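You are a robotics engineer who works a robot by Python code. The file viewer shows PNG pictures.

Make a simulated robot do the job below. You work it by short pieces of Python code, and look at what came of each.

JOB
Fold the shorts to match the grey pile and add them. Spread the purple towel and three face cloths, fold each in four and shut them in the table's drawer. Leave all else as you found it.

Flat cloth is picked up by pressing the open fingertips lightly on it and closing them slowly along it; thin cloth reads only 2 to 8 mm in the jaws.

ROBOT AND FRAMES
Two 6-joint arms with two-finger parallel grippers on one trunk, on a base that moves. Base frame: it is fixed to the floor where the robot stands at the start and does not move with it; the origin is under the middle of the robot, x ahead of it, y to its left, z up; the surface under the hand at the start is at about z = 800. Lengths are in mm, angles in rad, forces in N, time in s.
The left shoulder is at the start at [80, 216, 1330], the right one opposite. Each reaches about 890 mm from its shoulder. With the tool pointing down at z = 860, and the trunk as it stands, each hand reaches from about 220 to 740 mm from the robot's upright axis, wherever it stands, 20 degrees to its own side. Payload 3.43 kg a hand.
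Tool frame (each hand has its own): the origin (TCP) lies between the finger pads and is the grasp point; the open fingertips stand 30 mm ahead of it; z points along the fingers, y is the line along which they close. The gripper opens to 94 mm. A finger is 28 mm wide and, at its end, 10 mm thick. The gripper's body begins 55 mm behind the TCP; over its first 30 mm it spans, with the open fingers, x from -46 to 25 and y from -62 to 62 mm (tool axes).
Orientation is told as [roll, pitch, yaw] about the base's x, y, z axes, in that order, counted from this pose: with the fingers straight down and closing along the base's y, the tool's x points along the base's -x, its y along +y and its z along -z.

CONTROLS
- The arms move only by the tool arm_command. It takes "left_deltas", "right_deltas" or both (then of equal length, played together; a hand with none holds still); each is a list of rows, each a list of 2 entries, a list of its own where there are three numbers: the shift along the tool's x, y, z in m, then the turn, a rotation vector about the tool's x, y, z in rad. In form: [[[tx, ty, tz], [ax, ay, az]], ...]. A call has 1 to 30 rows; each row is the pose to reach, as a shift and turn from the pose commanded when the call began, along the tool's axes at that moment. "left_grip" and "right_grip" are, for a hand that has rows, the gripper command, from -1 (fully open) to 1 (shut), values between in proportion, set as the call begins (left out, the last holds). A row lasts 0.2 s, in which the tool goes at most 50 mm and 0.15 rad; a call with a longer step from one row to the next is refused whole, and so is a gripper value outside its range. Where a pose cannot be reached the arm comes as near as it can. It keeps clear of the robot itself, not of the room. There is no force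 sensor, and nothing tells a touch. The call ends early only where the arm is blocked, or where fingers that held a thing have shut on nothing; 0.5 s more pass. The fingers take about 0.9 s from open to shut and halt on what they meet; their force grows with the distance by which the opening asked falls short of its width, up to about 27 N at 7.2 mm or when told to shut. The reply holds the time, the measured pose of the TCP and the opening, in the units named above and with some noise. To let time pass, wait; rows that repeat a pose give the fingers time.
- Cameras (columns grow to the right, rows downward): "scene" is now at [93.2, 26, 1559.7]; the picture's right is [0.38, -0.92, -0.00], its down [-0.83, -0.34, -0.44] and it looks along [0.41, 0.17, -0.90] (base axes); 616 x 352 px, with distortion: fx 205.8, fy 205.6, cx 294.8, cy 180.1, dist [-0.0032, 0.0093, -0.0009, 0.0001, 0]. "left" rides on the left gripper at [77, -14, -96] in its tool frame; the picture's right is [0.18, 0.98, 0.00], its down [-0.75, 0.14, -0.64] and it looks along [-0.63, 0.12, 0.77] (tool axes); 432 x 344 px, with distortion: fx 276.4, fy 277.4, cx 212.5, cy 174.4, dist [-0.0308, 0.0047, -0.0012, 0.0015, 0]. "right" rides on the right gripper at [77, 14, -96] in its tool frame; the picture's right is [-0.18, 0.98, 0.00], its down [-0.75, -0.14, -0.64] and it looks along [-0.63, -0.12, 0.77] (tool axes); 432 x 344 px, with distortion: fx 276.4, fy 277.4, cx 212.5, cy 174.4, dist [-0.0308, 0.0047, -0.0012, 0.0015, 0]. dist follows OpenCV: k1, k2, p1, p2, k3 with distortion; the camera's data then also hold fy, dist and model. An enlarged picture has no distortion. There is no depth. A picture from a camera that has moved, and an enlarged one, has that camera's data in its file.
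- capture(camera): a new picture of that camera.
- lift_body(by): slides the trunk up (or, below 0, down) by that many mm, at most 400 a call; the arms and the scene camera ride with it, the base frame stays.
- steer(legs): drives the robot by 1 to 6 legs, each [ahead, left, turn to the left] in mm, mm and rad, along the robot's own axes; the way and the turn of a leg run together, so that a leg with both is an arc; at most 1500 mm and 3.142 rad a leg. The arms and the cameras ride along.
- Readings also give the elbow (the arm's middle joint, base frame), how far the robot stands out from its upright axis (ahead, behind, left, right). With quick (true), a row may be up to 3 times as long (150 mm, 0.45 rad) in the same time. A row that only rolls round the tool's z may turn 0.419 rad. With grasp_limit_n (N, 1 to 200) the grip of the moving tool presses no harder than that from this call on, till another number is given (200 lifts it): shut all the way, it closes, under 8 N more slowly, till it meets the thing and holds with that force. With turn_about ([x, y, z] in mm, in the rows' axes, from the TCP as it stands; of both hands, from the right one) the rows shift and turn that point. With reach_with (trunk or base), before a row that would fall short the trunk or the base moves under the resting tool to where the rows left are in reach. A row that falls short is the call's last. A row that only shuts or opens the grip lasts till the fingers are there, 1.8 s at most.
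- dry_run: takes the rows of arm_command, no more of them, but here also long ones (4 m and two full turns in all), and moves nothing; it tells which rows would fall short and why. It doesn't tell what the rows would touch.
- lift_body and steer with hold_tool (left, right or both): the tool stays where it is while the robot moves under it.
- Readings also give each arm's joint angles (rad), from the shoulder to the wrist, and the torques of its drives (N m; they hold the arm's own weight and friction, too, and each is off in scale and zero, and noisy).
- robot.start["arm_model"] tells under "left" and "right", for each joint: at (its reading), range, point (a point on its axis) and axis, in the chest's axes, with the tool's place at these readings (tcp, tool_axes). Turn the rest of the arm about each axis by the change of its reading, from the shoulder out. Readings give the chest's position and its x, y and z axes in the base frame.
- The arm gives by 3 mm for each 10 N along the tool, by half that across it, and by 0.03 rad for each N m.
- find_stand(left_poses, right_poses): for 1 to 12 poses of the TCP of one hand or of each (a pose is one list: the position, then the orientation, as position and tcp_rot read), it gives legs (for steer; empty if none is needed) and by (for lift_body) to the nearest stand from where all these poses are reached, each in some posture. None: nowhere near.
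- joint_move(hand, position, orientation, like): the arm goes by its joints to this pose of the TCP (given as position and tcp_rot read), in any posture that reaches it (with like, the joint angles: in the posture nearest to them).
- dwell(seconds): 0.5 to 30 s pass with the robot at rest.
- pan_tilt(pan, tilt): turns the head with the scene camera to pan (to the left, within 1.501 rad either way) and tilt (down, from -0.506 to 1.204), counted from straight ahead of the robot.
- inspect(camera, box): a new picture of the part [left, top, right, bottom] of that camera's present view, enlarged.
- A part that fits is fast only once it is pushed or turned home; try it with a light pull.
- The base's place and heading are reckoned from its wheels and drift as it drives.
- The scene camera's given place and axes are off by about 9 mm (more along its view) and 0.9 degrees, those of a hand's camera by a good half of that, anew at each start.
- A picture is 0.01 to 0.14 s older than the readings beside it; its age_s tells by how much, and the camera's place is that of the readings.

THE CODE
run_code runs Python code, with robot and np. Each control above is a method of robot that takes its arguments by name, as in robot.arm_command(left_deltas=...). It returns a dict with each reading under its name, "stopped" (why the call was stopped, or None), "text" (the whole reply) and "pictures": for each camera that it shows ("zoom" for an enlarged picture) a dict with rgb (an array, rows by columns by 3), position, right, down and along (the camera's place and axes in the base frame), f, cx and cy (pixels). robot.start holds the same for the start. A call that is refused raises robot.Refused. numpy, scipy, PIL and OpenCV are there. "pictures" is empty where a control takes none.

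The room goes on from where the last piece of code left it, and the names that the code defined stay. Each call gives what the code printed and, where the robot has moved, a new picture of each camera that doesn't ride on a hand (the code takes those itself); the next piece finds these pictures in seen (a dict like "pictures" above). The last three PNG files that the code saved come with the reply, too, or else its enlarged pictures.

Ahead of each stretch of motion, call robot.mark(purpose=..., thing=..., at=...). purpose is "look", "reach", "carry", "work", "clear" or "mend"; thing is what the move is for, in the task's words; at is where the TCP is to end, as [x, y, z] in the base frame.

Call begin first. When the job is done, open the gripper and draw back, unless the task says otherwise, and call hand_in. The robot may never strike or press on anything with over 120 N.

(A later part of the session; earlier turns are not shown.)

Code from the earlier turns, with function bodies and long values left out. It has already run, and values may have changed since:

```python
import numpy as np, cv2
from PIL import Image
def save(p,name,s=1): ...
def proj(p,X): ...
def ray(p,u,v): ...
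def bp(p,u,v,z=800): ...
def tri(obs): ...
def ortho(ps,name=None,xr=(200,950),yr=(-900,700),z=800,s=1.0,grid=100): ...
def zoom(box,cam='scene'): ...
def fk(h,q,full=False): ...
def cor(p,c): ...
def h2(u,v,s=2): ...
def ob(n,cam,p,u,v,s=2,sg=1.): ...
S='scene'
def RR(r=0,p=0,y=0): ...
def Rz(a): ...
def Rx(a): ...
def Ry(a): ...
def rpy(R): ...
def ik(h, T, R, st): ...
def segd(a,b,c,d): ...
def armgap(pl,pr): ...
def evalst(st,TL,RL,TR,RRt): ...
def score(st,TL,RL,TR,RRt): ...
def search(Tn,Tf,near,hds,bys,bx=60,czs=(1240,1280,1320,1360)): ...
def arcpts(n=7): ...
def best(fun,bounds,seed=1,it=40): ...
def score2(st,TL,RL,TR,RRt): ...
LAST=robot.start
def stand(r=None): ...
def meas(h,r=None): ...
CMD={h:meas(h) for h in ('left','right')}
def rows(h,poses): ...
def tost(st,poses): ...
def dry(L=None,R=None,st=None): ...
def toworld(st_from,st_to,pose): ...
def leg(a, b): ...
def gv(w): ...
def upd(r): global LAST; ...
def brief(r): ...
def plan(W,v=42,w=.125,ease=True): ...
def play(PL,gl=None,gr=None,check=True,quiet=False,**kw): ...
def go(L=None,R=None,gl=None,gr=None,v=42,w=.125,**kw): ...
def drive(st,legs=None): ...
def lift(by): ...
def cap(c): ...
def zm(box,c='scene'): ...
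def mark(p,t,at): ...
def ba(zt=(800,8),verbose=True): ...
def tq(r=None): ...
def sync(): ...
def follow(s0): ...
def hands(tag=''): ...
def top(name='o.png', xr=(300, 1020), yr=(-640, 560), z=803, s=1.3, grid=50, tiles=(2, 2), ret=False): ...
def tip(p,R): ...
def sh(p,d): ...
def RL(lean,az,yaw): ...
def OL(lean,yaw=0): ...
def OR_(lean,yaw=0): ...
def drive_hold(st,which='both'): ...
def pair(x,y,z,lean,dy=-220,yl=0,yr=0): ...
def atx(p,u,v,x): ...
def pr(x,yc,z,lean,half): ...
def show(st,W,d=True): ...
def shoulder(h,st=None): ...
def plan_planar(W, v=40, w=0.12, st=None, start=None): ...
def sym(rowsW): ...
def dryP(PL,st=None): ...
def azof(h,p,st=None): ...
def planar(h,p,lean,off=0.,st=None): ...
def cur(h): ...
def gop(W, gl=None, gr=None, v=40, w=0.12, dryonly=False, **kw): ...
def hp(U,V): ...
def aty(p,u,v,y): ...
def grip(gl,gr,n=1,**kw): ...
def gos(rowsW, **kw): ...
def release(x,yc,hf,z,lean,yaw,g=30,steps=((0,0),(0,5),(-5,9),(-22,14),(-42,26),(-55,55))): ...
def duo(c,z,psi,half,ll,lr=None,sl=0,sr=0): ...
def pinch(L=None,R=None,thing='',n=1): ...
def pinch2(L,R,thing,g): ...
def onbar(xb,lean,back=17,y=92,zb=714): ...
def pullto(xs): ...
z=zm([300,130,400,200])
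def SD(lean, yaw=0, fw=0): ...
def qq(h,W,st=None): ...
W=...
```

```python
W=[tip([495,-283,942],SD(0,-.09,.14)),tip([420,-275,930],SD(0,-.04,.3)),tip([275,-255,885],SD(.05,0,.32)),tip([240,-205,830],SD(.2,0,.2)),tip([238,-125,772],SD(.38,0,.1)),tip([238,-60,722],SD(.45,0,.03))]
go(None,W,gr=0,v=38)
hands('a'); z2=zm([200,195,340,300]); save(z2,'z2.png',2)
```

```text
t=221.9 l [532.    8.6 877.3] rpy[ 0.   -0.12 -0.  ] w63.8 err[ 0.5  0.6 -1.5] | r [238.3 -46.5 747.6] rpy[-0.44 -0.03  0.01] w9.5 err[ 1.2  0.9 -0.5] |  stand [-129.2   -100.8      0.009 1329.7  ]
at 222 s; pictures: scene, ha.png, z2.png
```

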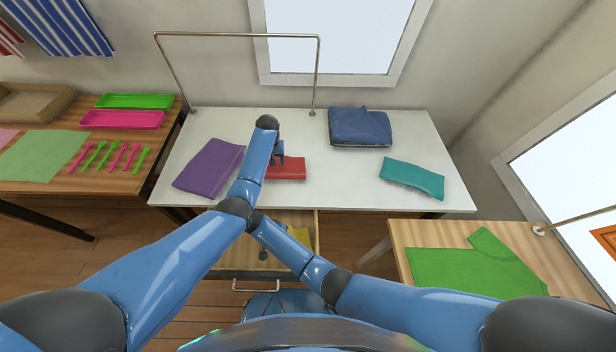

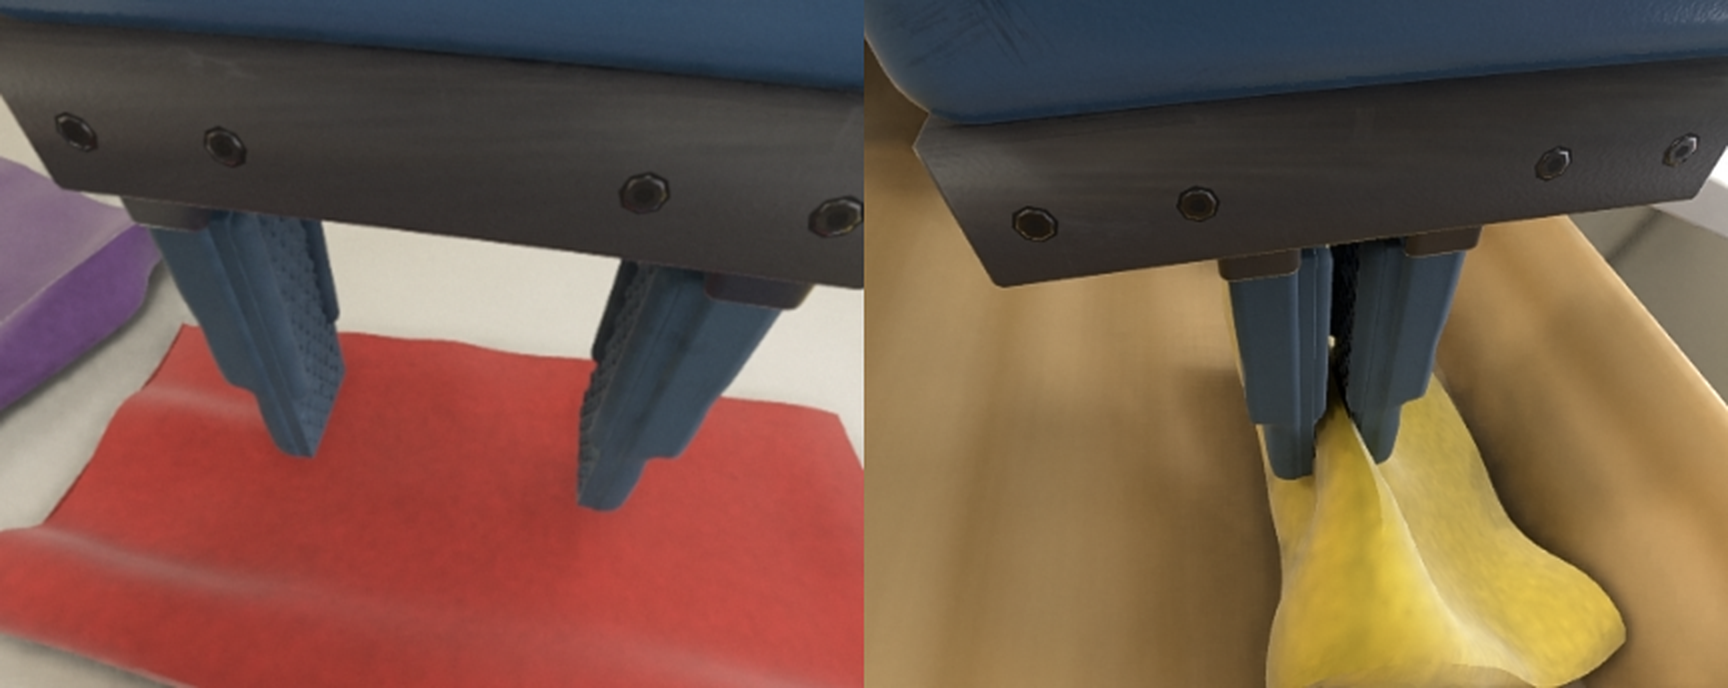

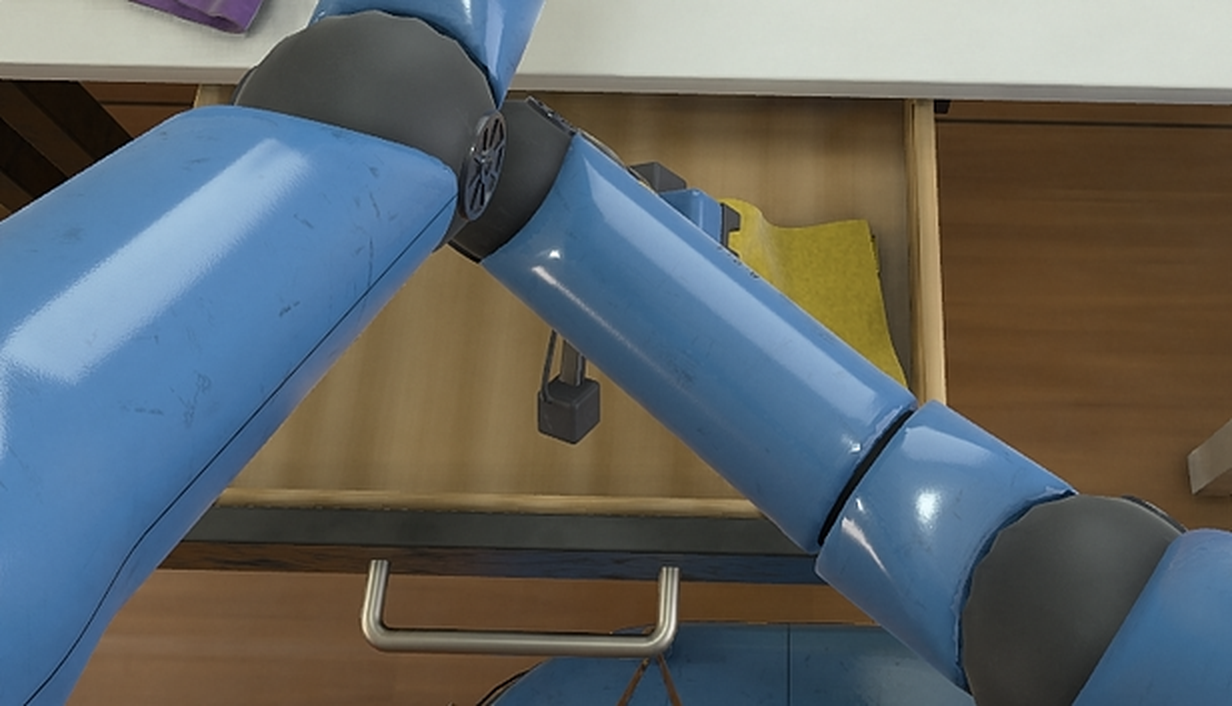

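```python
W=[tip([238,-42,707],SD(.52,0,.02)),tip([238,-28,698],SD(.58,0,0))]
mark('carry','yellow face cloth',W[-1][0])
go(None,W,gr=0,v=25)
hands('a')
mark('clear','yellow face cloth',[238,20,780])
c=CMD['right']
grip(None,30,n=1)
go(None,[tip([238,-5,712],SD(.55,0,0)),tip([238,5,750],SD(.4,0,.05))],gr=30,v=30)
hands('b'); z2=zm([200,195,340,300]); save(z2,'z2.png',2)
```

```text
t=222.7 l [532.2   9.  877.1] rpy[ 0.   -0.12 -0.  ] w63.8 err[ 0.7  1.  -1.7] | r [239.6 -10.4 721.9] rpy[-0.58 -0.   -0.01] w9.4 err[ 1.6  1.7 -0.4] |  stand [-128.9   -100.2      0.009 1329.6  ] 
t=223.7 l [532.    8.7 877.3] rpy[ 0.   -0.12 -0.  ] w63.8 err[ 0.5  0.7 -1.5] | r [239.5 -11.2 722.2] rpy[-0.58 -0.   -0.  ] w30.4 err[ 1.5  0.9 -0.1] |  stand [-129.1   -100.6      0.009 1329.7  ] 
t=225.1 l [532.2   8.9 877.2] rpy[ 0.   -0.12 -0.  ] w63.8 err[ 0.7  0.9 -1.6] | r [238.2  18.1 777. ] rpy[-0.4  -0.05  0.02] w30.4 err[1.6 1.8 0.3] |  stand [-128.9   -100.4      0.009 1329.7  ]
at 225 s; pictures: scene, ha.png, hb.png, z2.png
```

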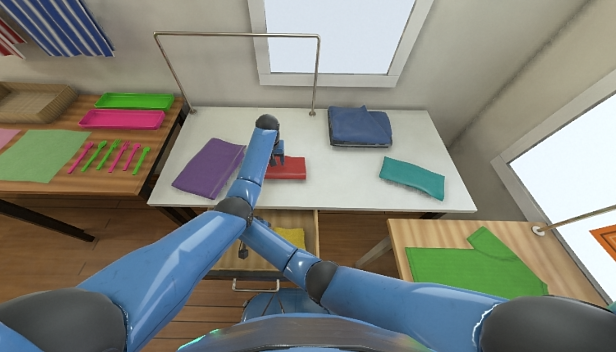

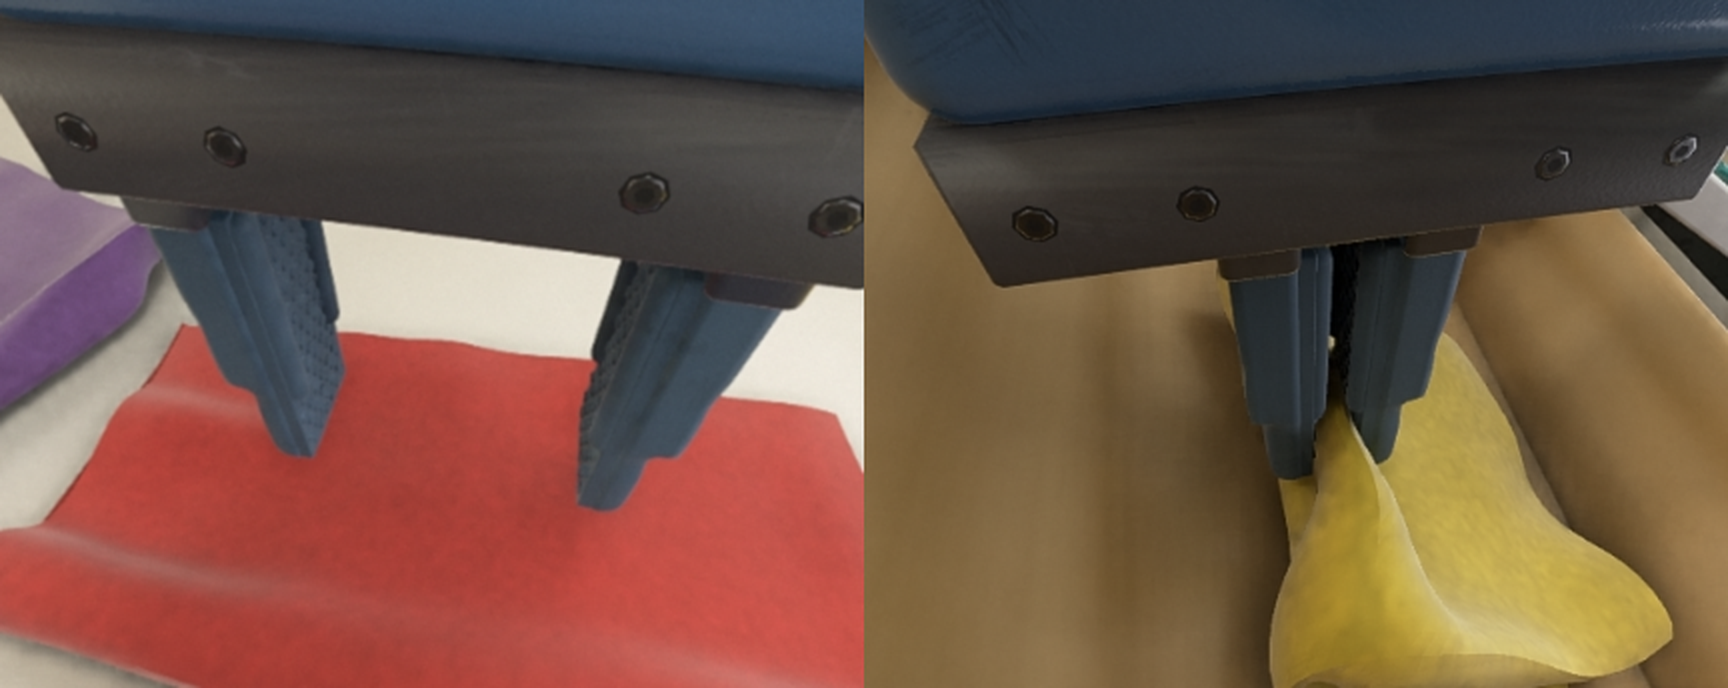

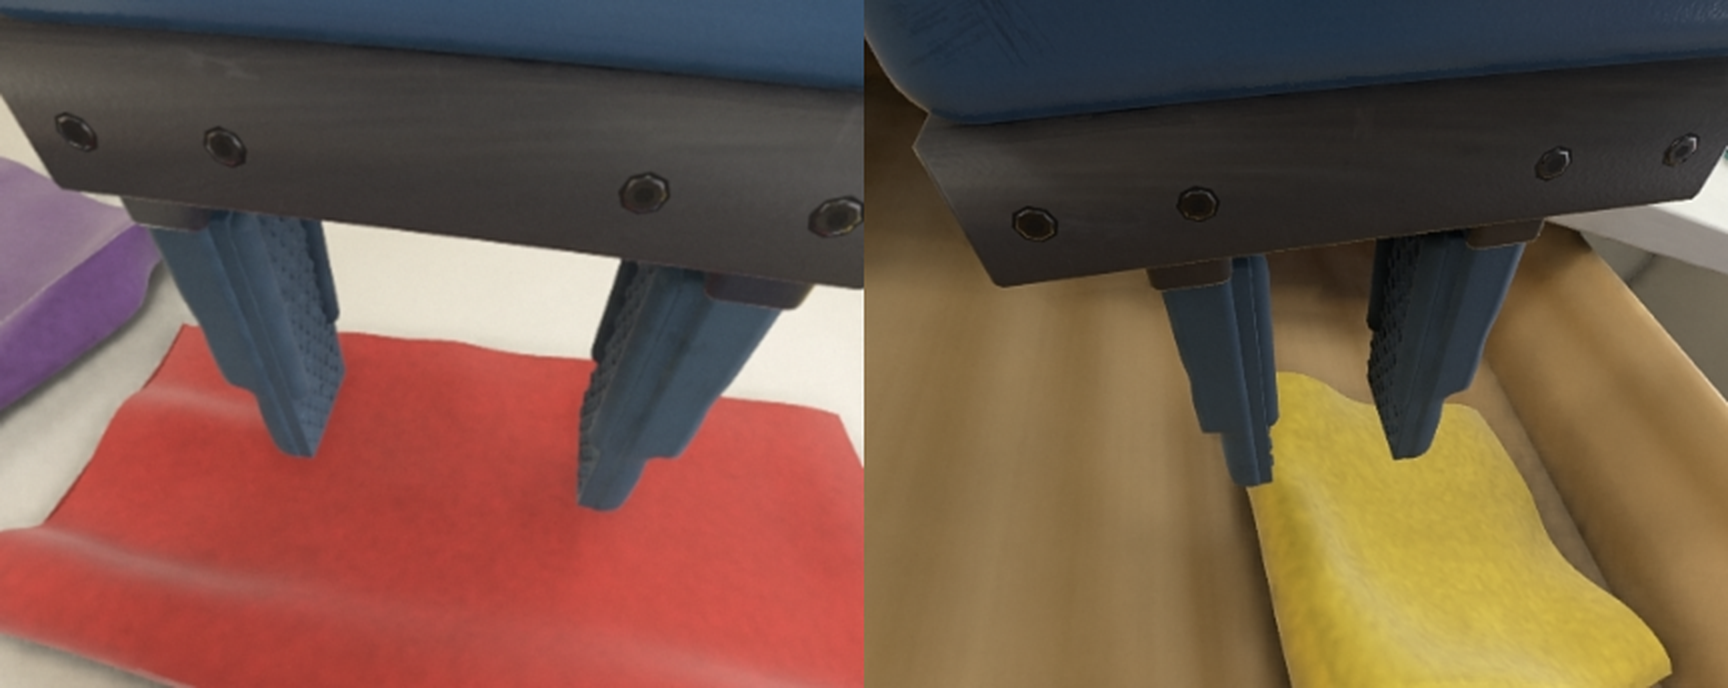

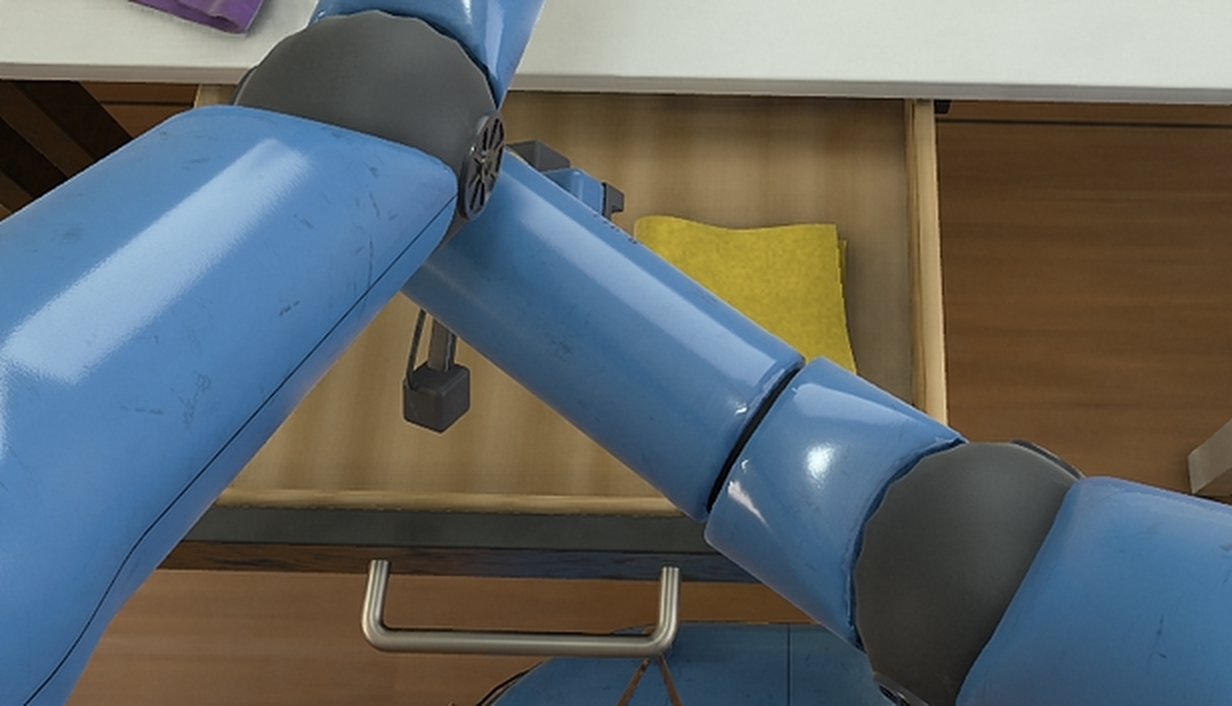

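```python
top('o.png',xr=(330,700),yr=(-820,200),z=807,s=1.5,tiles=(1,3))
for sl in (0,.2,.3):
  for fw in (0,.1,.2):
    print(sl,fw); qq('right',[tip([510,-598,805],SD(sl,-.43,fw))])
```

```text
0 0
   [ 510. -598.  805.] None
0 0.1
   [ 510. -598.  805.] (array([ 0.48,  0.82,  0.  ,  0.64,  0.  , -1.36, -0.04]), np.float64(0.61), array([ 211., -447., 1109.]), array([ 489., -588., 1038.]))
0 0.2
   [ 510. -598.  805.] (array([ 0.48,  0.7 ,  0.  ,  0.86,  0.01, -1.36, -0.04]), np.float64(0.65), array([ 186., -434., 1076.]), array([ 468., -579., 1034.]))
0.2 0
   [ 510. -598.  805.] None
0.2 0.1
   [ 510. -598.  805.] (array([ 0.4 ,  0.83,  0.  ,  0.62, -0.21, -1.35,  0.06]), np.float64(0.58), array([ 222., -427., 1111.]), array([ 508., -546., 1033.]))
0.2 0.2
   [ 510. -598.  805.] (array([ 0.4 ,  0.7 ,  0.  ,  0.84, -0.21, -1.35,  0.04]), np.float64(0.66), array([ 195., -416., 1077.]), array([ 487., -537., 1030.]))
0.3 0
   [ 510. -598.  805.] None
0.3 0.1
   [ 510. -598.  805.] (array([ 0.37,  0.85,  0.  ,  0.56, -0.31, -1.33,  0.12]), np.float64(0.52), array([ 230., -419., 1117.]), array([ 517., -526., 1027.]))
0.3 0.2
   [ 510. -598.  805.] (array([ 0.36,  0.71,  0.  ,  0.8 , -0.32, -1.34,  0.09]), np.float64(0.67), array([ 201., -407., 1079.]), array([ 496., -517., 1024.]))
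at 225 s; pictures: o.png
```

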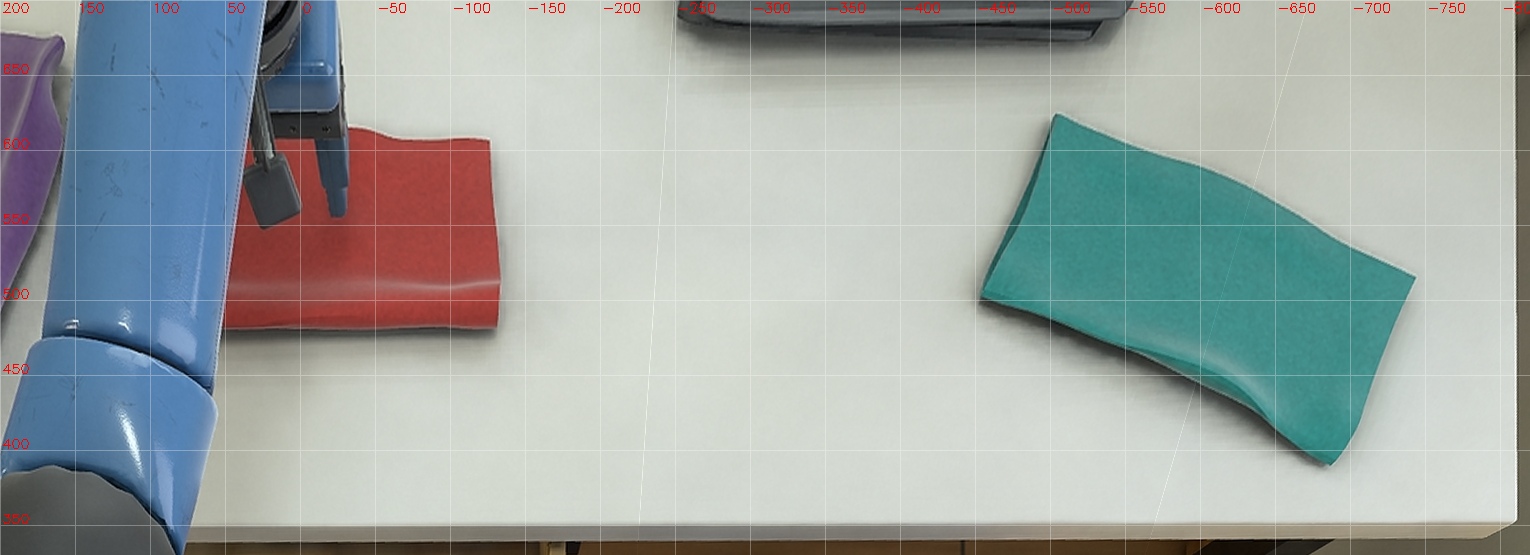

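```python
l=cap('left')
for U,V in ((183,326),(838,415),(45,528)):
    print(bp(l,*hp(U,V)[-2:],808).round() if len(np.atleast_1d(hp(U,V)))>=2 else hp(U,V))
ortho([l],'o.png',xr=(440,660),yr=(-170,200),z=808,s=3,grid=20)
```

```text
[597. 128. 808.]
[ 603. -126.  808.]
[508. 122. 808.]
at 225 s; pictures: o.png
```

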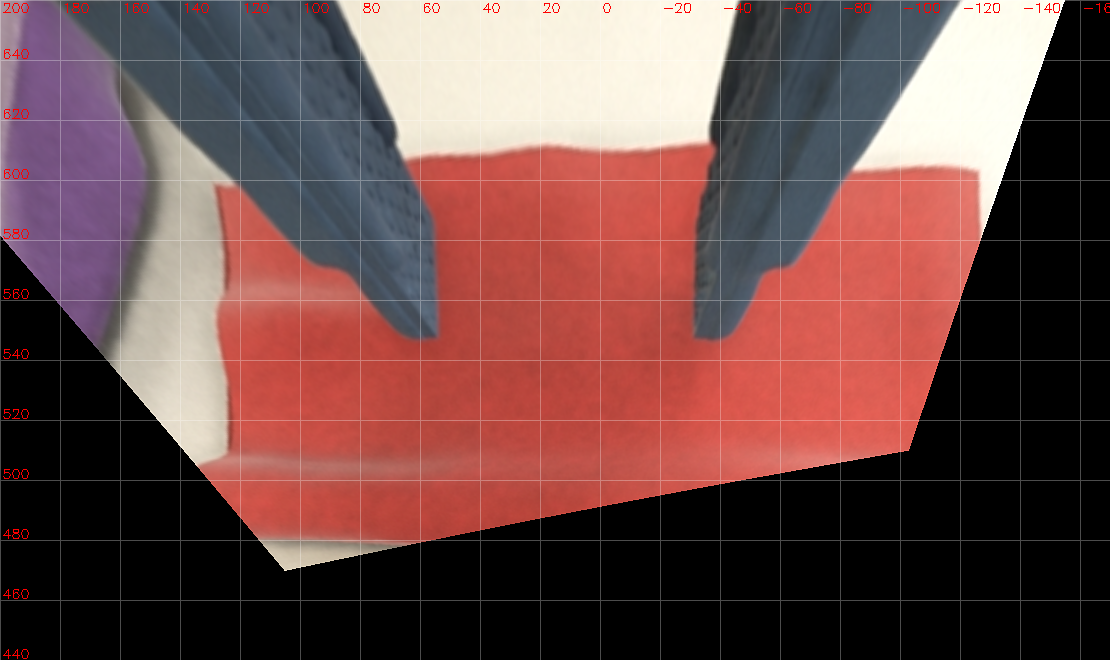

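```python
RD=tip([541,0,807.3],SD(0,0,.12)); TE=tip([507,-596.5,807.3],SD(0,-.43,.13))
WR=[tip([238,-70,810],SD(.2,0,.22)),tip([290,-290,860],SD(0,-.15,.27)),tip([430,-510,860],SD(0,-.38,.2)),sh(TE,[-3,3,28]),TE]
l0=CMD['left']
WL=[l0,sh(l0,[1,-2,-3]),sh(RD,[0,1,32]),sh(RD,[0,0,25]),RD]
qq('right',WR)
mark('reach','teal and red face cloths',TE[0])
go(WL,WR,gl=62,gr=62,v=42)
tq()
hands('a'); z2=zm([200,195,340,300]); save(z2,'z2.png',2)
```

```text
[238. -70. 810.] (array([-0.88,  0.06,  0.  ,  1.82, -0.31, -1.89,  0.77]), np.float64(0.12), array([ -10., -269.,  970.]), array([ 187.,  -25., 1034.]))
   [ 290. -290.  860.] (array([-0.12, -0.15,  0.  ,  2.22, -0.07, -1.81,  0.25]), np.float64(0.2), array([ -66., -318.,  966.]), array([ 228., -281., 1086.]))
   [ 430. -510.  860.] (array([ 0.4 ,  0.36,  0.  ,  1.6 ,  0.  , -1.76, -0.01]), np.float64(0.25), array([ 102., -376., 1003.]), array([ 387., -493., 1089.]))
   [ 504. -594.  835.] (array([ 0.48,  0.72,  0.  ,  0.91,  0.01, -1.51, -0.04]), np.float64(0.5), array([ 192., -436., 1083.]), array([ 476., -581., 1067.]))
   [ 507. -596.  807.] (array([ 0.48,  0.76,  0.  ,  0.76,  0.01, -1.39, -0.04]), np.float64(0.62), array([ 198., -441., 1092.]), array([ 479., -584., 1039.]))
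Traceback (most recent call last):
  File "code105", line 7, in <module>
    go(WL,WR,gl=62,gr=62,v=42)
    ~~^^^^^^^^^^^^^^^^^^^^^^^^
  File "code14", line 53, in go
    return play(plan(W,v,w),gl,gr,**kw)
  File "code14", line 34, in play
    if 'every row is in reach' not in txt: raise RuntimeError(txt)
                                           ^^^^^^^^^^^^^^^^^^^^^^^
RuntimeError: left hand would fall short: row 18 (row 18: the arm would meet the other arm; short by 8.0 mm and 0.0 rad; another posture of the arm reaches the last pose; with reach_with the robot looks for a place from which the rows are in reach)
right hand would fall short: row 1, 2, 3, 4, 5, 6, 7, 8, 9, 10, 11, 12, 13, 14, 15, 16, 17, 18 (row 1: the arm would meet the other arm; short by 8.0 mm and 0.017 rad; another posture of the arm reaches the last pose; with reach_with the robot looks for a place from which the rows are in reach)
at 225 s; pictures: scene
```

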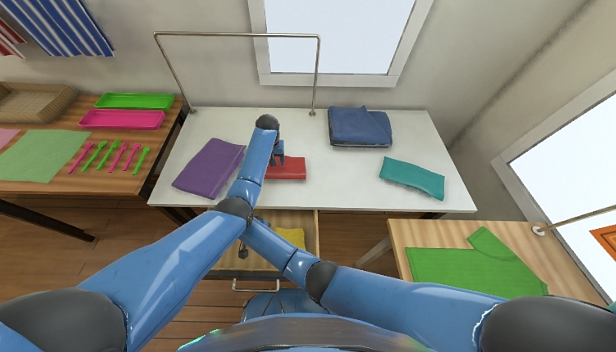

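```python
WR=[tip([238,-45,748],SD(.3,0,.08)),tip([238,-120,795],SD(.12,0,.18)),tip([285,-290,860],SD(0,-.15,.27)),tip([430,-510,860],SD(0,-.38,.2)),sh(TE,[-3,3,28]),TE]
WL=[l0,l0,sh(l0,[1,-2,-3]),sh(RD,[0,1,32]),sh(RD,[0,0,25]),RD]
go(WL,WR,gl=62,gr=62,v=42)
tq()
hands('a'); z2=zm([200,195,340,300]); save(z2,'z2.png',2)
```

```text
t=229.7 l [538.2  -0.1 837.5] rpy[-0.   -0.12  0.  ] w61.0 err[ 0.7 -0.1  1.4] | r [ 502.1 -595.5  838.5] rpy[ 0.   -0.13 -0.43] w62.4 err[-1.5 -0.6  2.4] |  stand [-130.5   -100.8      0.009 1329.7  ] 
tq L [-0.45, 16.89, -0.21, 5.26, 0.11, -0.18, 0.01] R [0.36, 17.32, 0.58, 6.59, -0.1, 0.33, -0.13]
at 230 s; pictures: scene, ha.png, z2.png
```

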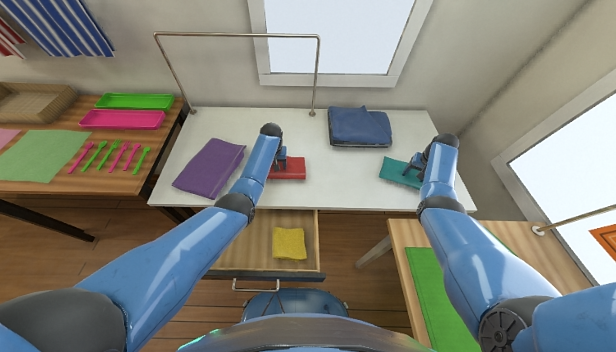

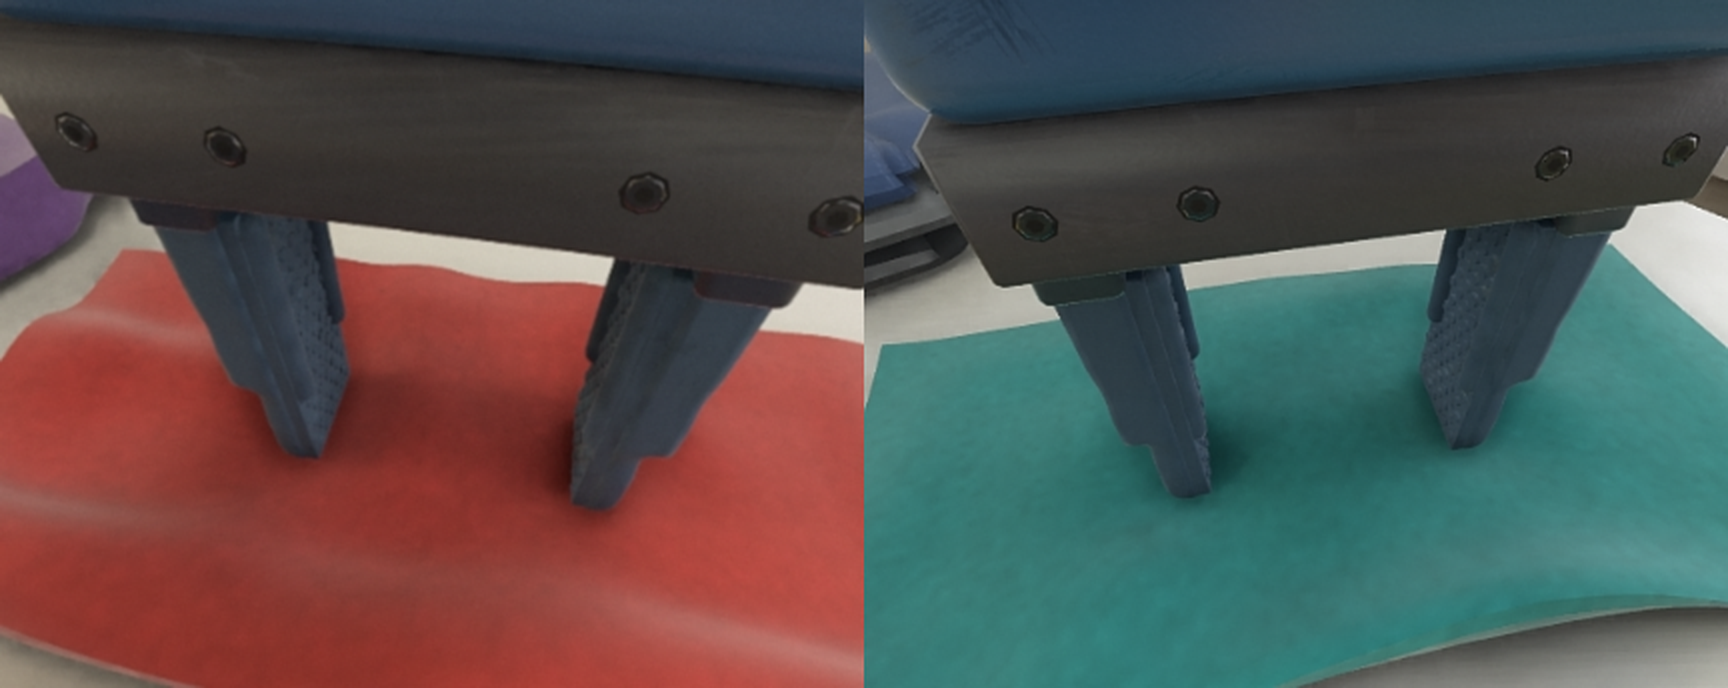

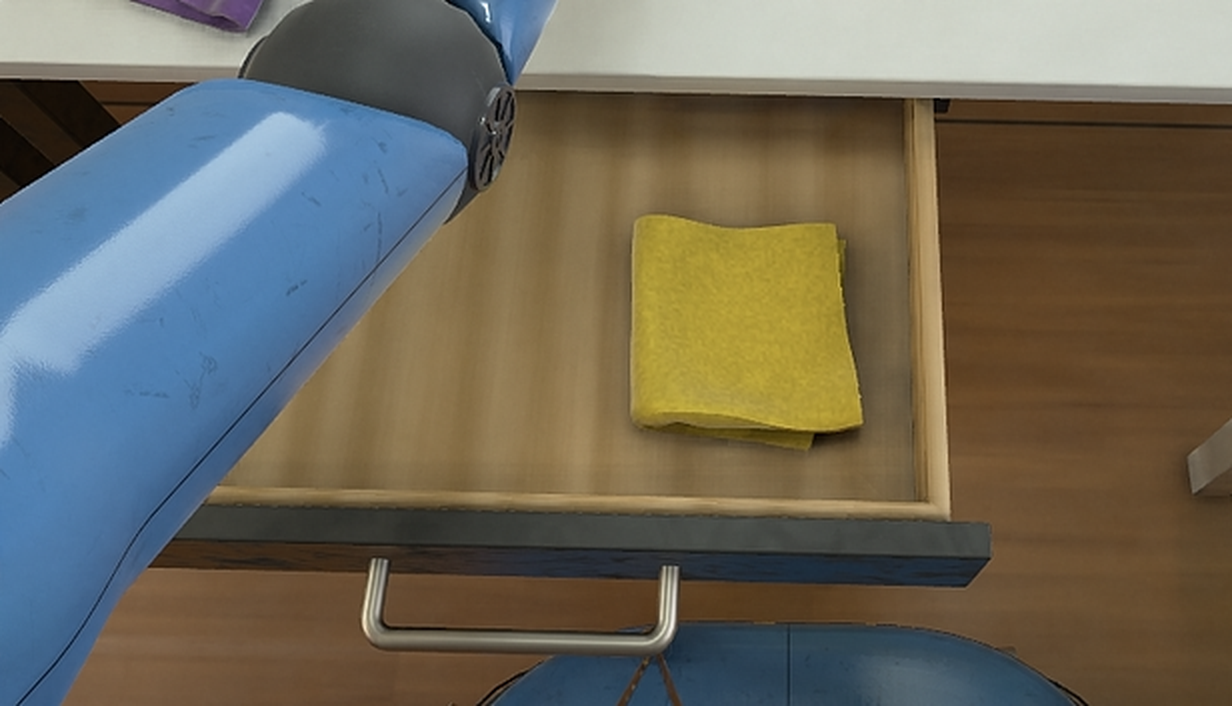

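```python
mark('reach','teal and red face cloths',TE[0])
grip(0,0,n=1,grasp_limit_n=7)
hands('a')
top('o.png',xr=(80,420),yr=(-220,300),z=688,s=2.5,tiles=(1,2))
```

```text
t=233.7 l [538.2   0.5 837.7] rpy[-0.   -0.12  0.  ] w16.7 err[0.7 0.5 1.6] | r [ 502.7 -595.2  838.7] rpy[ 0.   -0.14 -0.43] w19.6 err[-0.9 -0.3  2.6] |  stand [-130.3   -100.5      0.009 1329.7  ]
at 234 s; pictures: scene, ha.png, o.png
```

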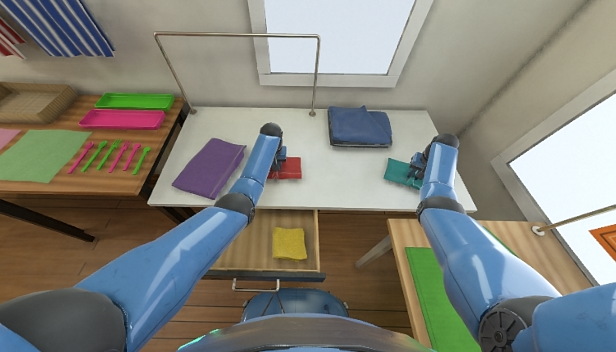

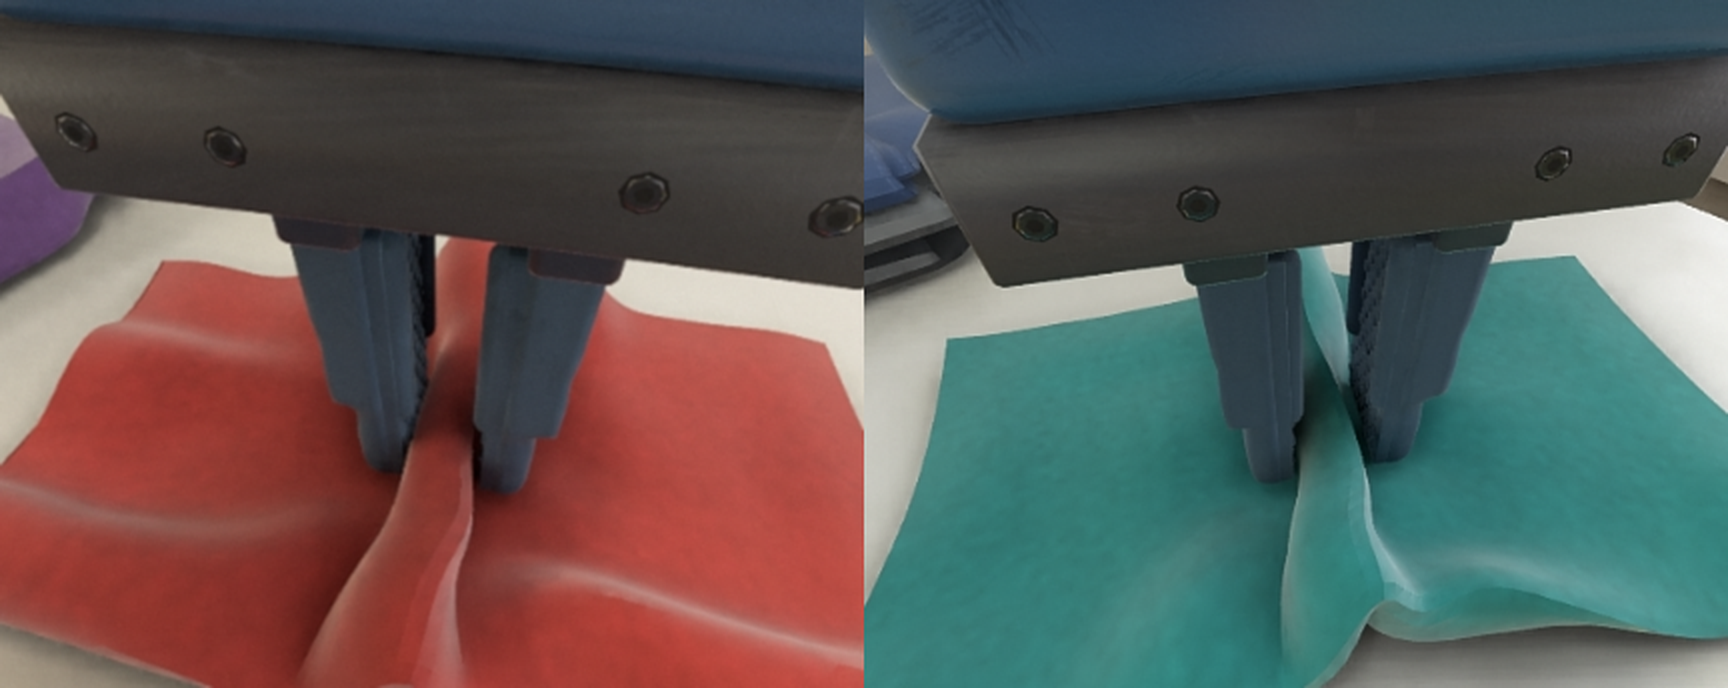

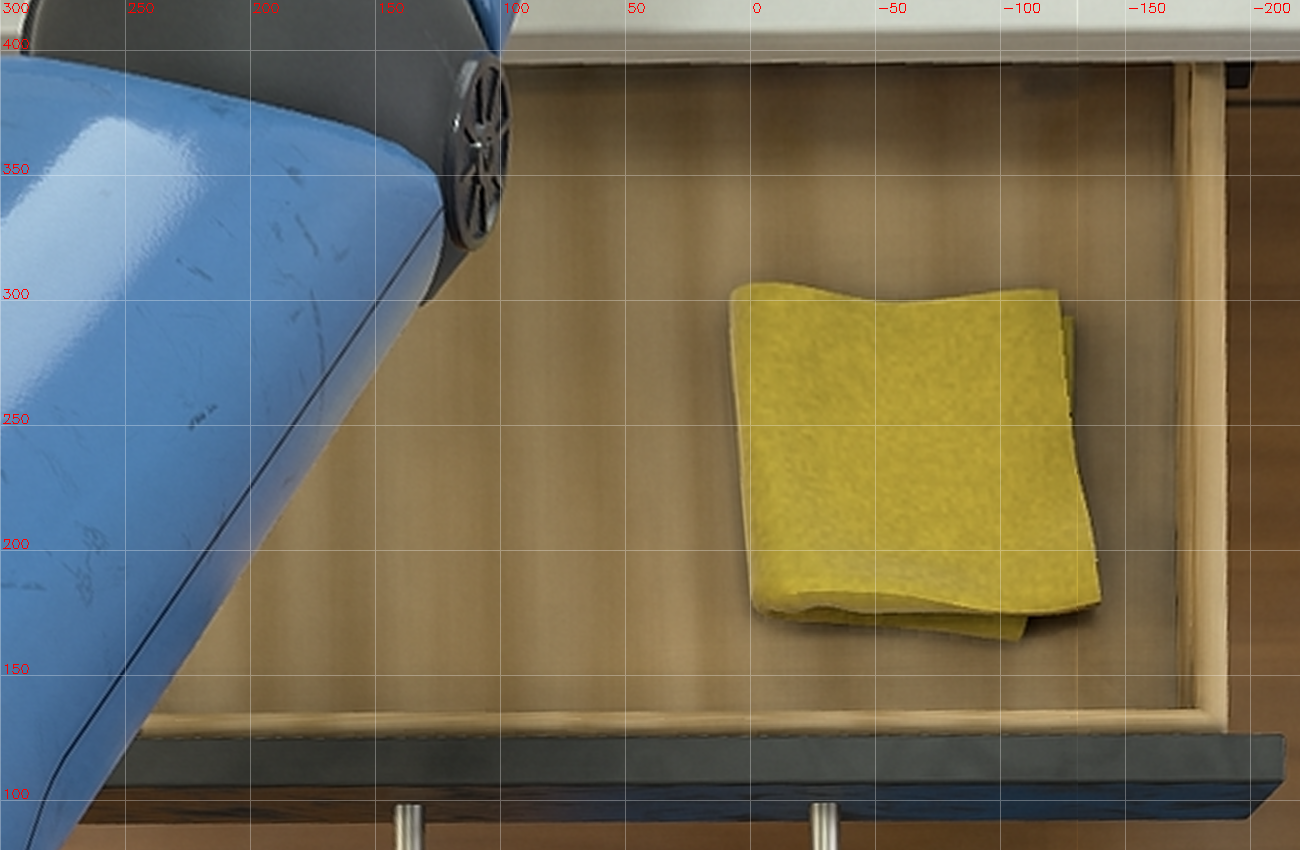

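```python
def camat(h,T,R):
    p=cap(h); T0,R0_=meas(h); q=dict(p)
    q['position']=R@(R0_.T@(np.array(p['position'])-T0))+T
    for k in ('right','down','along'): q[k]=R@R0_.T@np.array(p[k])
    return q
qb=camat('right',np.array([238.2,18.1,777.0]),SD(.4,0.0,.05))
ps=cap(S)
def st2(x,y,z=688): return proj(ps,[[x,y,z]])[0]
for (U,V),(x,y) in (((1668,672),(179,-140)),((1477,409),(303,-123)),((1290,372),(306,-2))):
    print(tri([(qb,*hp(U,V)),(ps,*st2(x,y))]))
im=np.array(Image.open('hb.png'))[:,864:]; Image.fromarray(im).save('z.png')
```

```text
(array([ 177.8178463 , -139.4822333 ,  700.46307693]), [array([-0.8, -2.5]), array([ 0. , -0.4])])
(array([ 303.27132915, -122.71641089,  689.05759233]), [array([-0.3, -0.6]), array([-0.1, -0.1])])
(array([294.1301177 ,  -6.48680334, 714.20014516]), [array([1.9, 2.9]), array([0.4, 0.5])])
at 234 s; pictures: z.png
```

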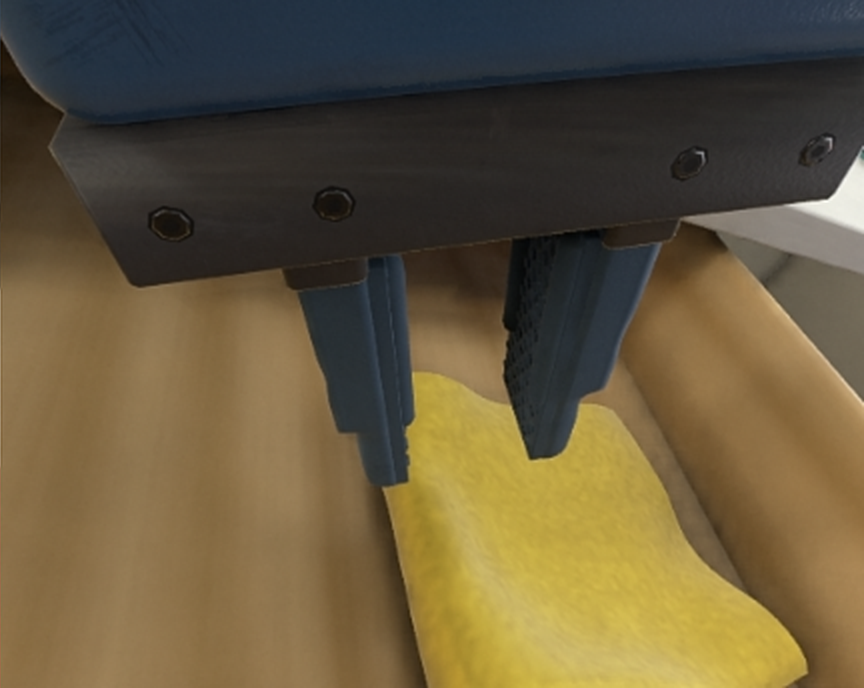

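```python
for U,V in ((480,262),(500,240),(620,335)): print(bp(qb,*hp(U,V),675).round())
grip(0,None,n=1,grasp_limit_n=200)
W=[sh(RD,[0,0,40]),tip([520,-5,930],SD(0,0,.2))]
qq('left',W)
mark('work','red face cloth',W[-1][0])
go(W,None,gl=0,v=32)
hands('a'); z=zm([255,130,325,195]); save(z,'z.png',2)
```

```text
[429. -87. 675.]
[ 461. -112.  675.]
[ 380. -178.  675.]
t=235.5 l [538.1   0.8 837.6] rpy[-0.   -0.12  0.  ] w12.5 err[0.6 0.8 1.5] | r [ 503.2 -595.3  838.8] rpy[-0.   -0.13 -0.43] w18.3 err[-0.4 -0.4  2.7] |  stand [-130.3   -100.5      0.009 1329.7  ] 
   [541.   0. 847.] (array([-0.21,  0.68,  0.  ,  1.03, -0.02, -1.59,  0.2 ]), np.float64(0.41), array([ 200.,   64., 1072.]), array([ 513.,    0., 1080.]))
   [520.  -5. 930.] (array([-0.23,  0.61,  0.  ,  1.41, -0.05, -1.83,  0.21]), np.float64(0.18), array([ 179.,   63., 1054.]), array([ 474.,   -5., 1159.]))
t=236.9 l [515.1  -4.  957.8] rpy[-0.  -0.2  0. ] w12.2 err[ 0.9  1.  -0.6] | r [ 503.5 -595.4  838.6] rpy[-0.   -0.13 -0.43] w18.1 err[-0.1 -0.5  2.5] |  stand [-129.7   -100.7      0.009 1329.7  ]
at 238 s; pictures: scene, ha.png, z.png
```

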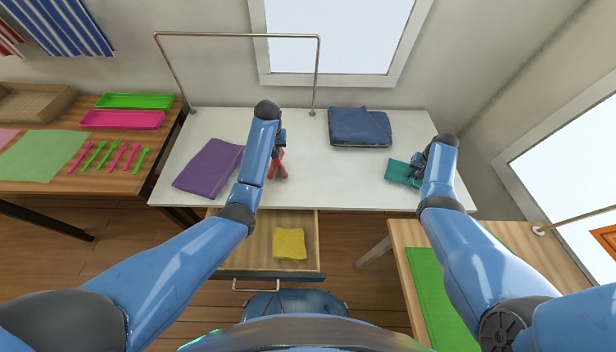

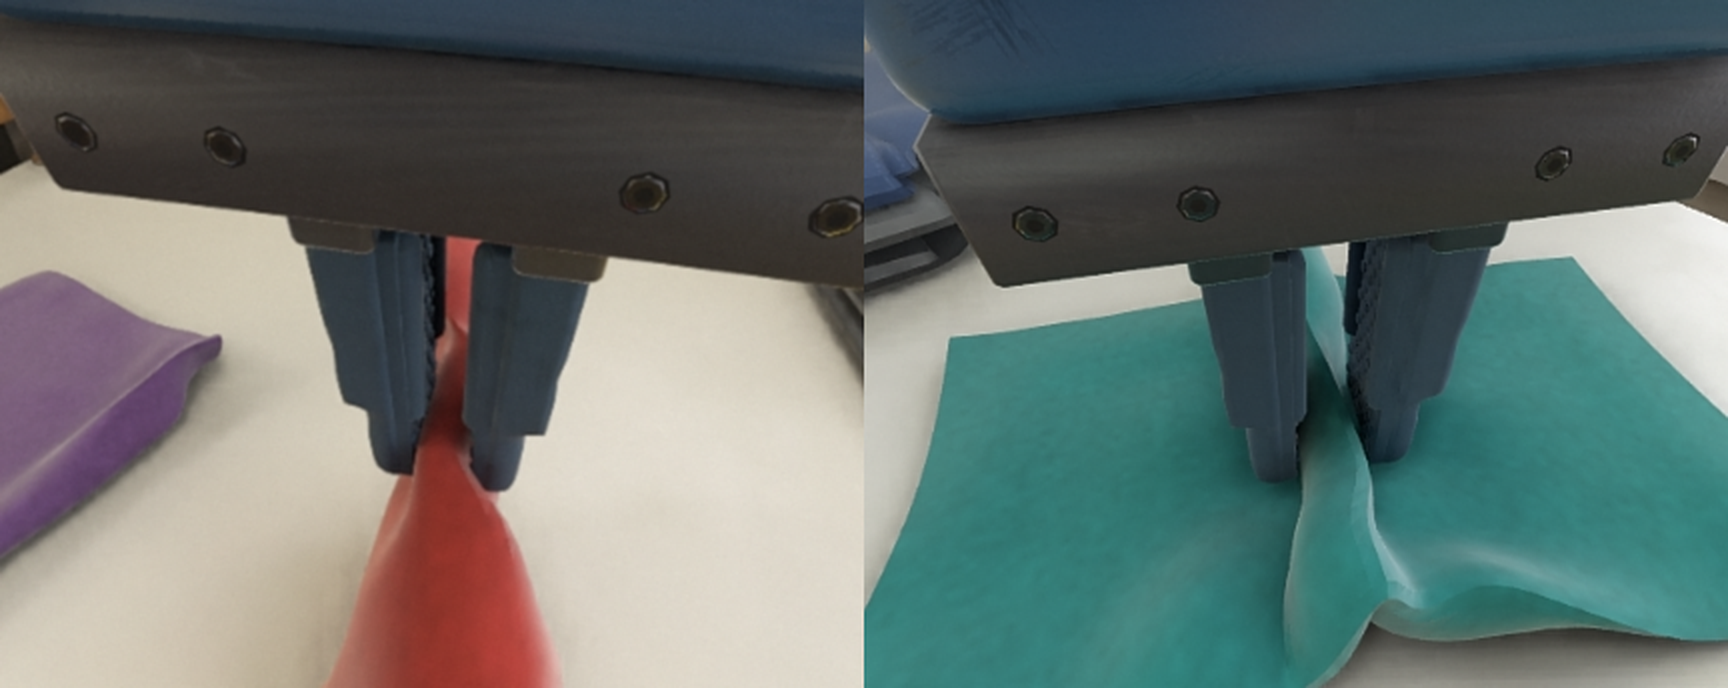

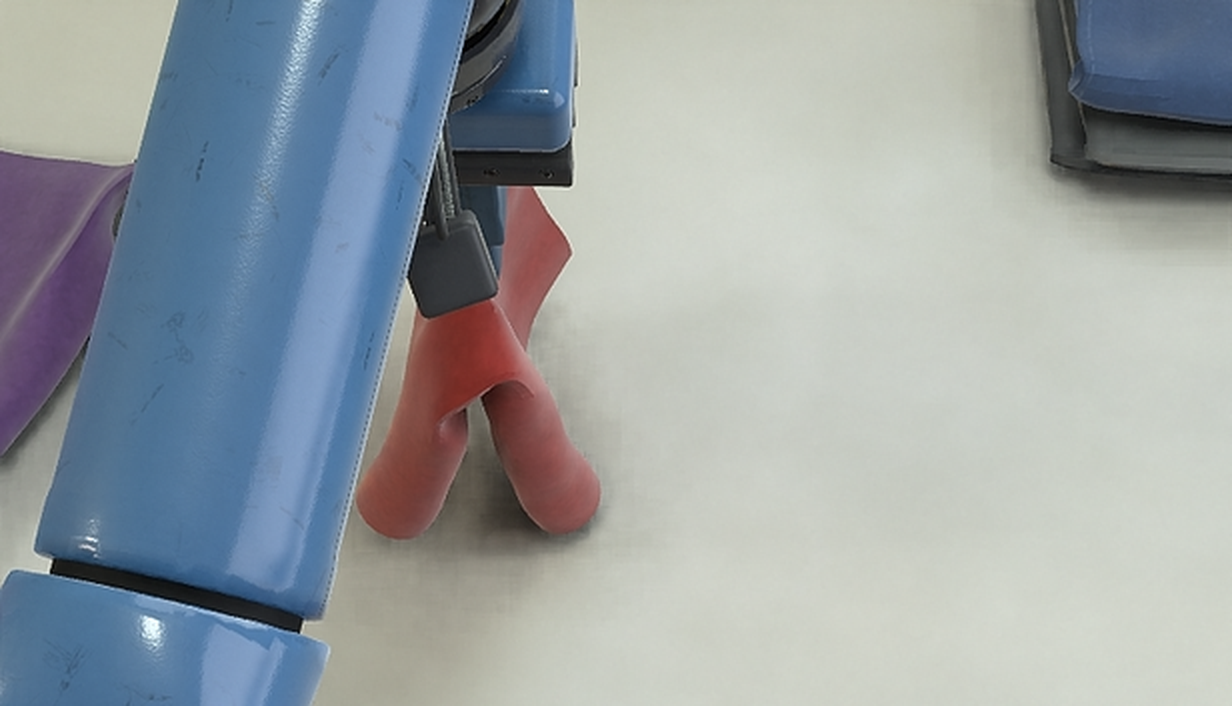

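```python
W=[tip([420,-15,928],SD(.05,0,.3)),tip([285,-30,885],SD(.25,0,.3)),tip([258,-15,842],SD(.42,0,.15)),tip([255,22,806],SD(.47,0,.06)),tip([255,72,766],SD(.5,0,.02)),tip([255,108,730],SD(.52,0,0))]
qq('left',W)
mark('carry','red face cloth',tip([255,135,699],SD(.55))[0])
go(W,None,gl=0,v=38)
hands('a'); z2=zm([200,195,340,300]); save(z2,'z2.png',2)
```

```text
[420. -15. 928.] (array([-0.3 ,  0.3 ,  0.  ,  1.9 , -0.04, -1.9 ,  0.28]), np.float64(0.11), array([ 84.,  75., 994.]), array([ 351.,   -4., 1151.]))
   [285. -30. 885.] (array([-0.33, -0.12,  0.  ,  2.25,  0.13, -1.76,  0.41]), np.float64(0.25), array([-58., 118., 966.]), array([ 216.,   25., 1102.]))
   [258. -15. 842.] (array([-0.14, -0.19,  0.  ,  2.15,  0.4 , -1.73,  0.27]), np.float64(0.28), array([-82., 120., 967.]), array([ 223.,   79., 1053.]))
   [255.  22. 806.] (array([ 0.03, -0.16,  0.  ,  2.  ,  0.48, -1.77,  0.09]), np.float64(0.24), array([-75., 115., 966.]), array([ 241.,  128., 1014.]))
   [255.  72. 766.] (array([ 0.21, -0.13,  0.  ,  1.83,  0.5 , -1.77, -0.13]), np.float64(0.23), array([-61., 113., 966.]), array([250., 184., 971.]))
   [255. 108. 730.] (array([ 0.33, -0.08,  0.  ,  1.67,  0.5 , -1.75, -0.29]), np.float64(0.26), array([-45., 118., 966.]), array([255., 224., 933.]))
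t=241.3 l [255.  122.7 754.8] rpy[-0.52  0.    0.  ] w11.9 err[ 0.   0.3 -0.4] | r [ 503.2 -595.6  838.8] rpy[ 0.   -0.14 -0.43] w16.8 err[-0.4 -0.7  2.7] |  stand [-129.9   -100.5      0.009 1329.7  ]
at 241 s; pictures: scene, ha.png, z2.png
```

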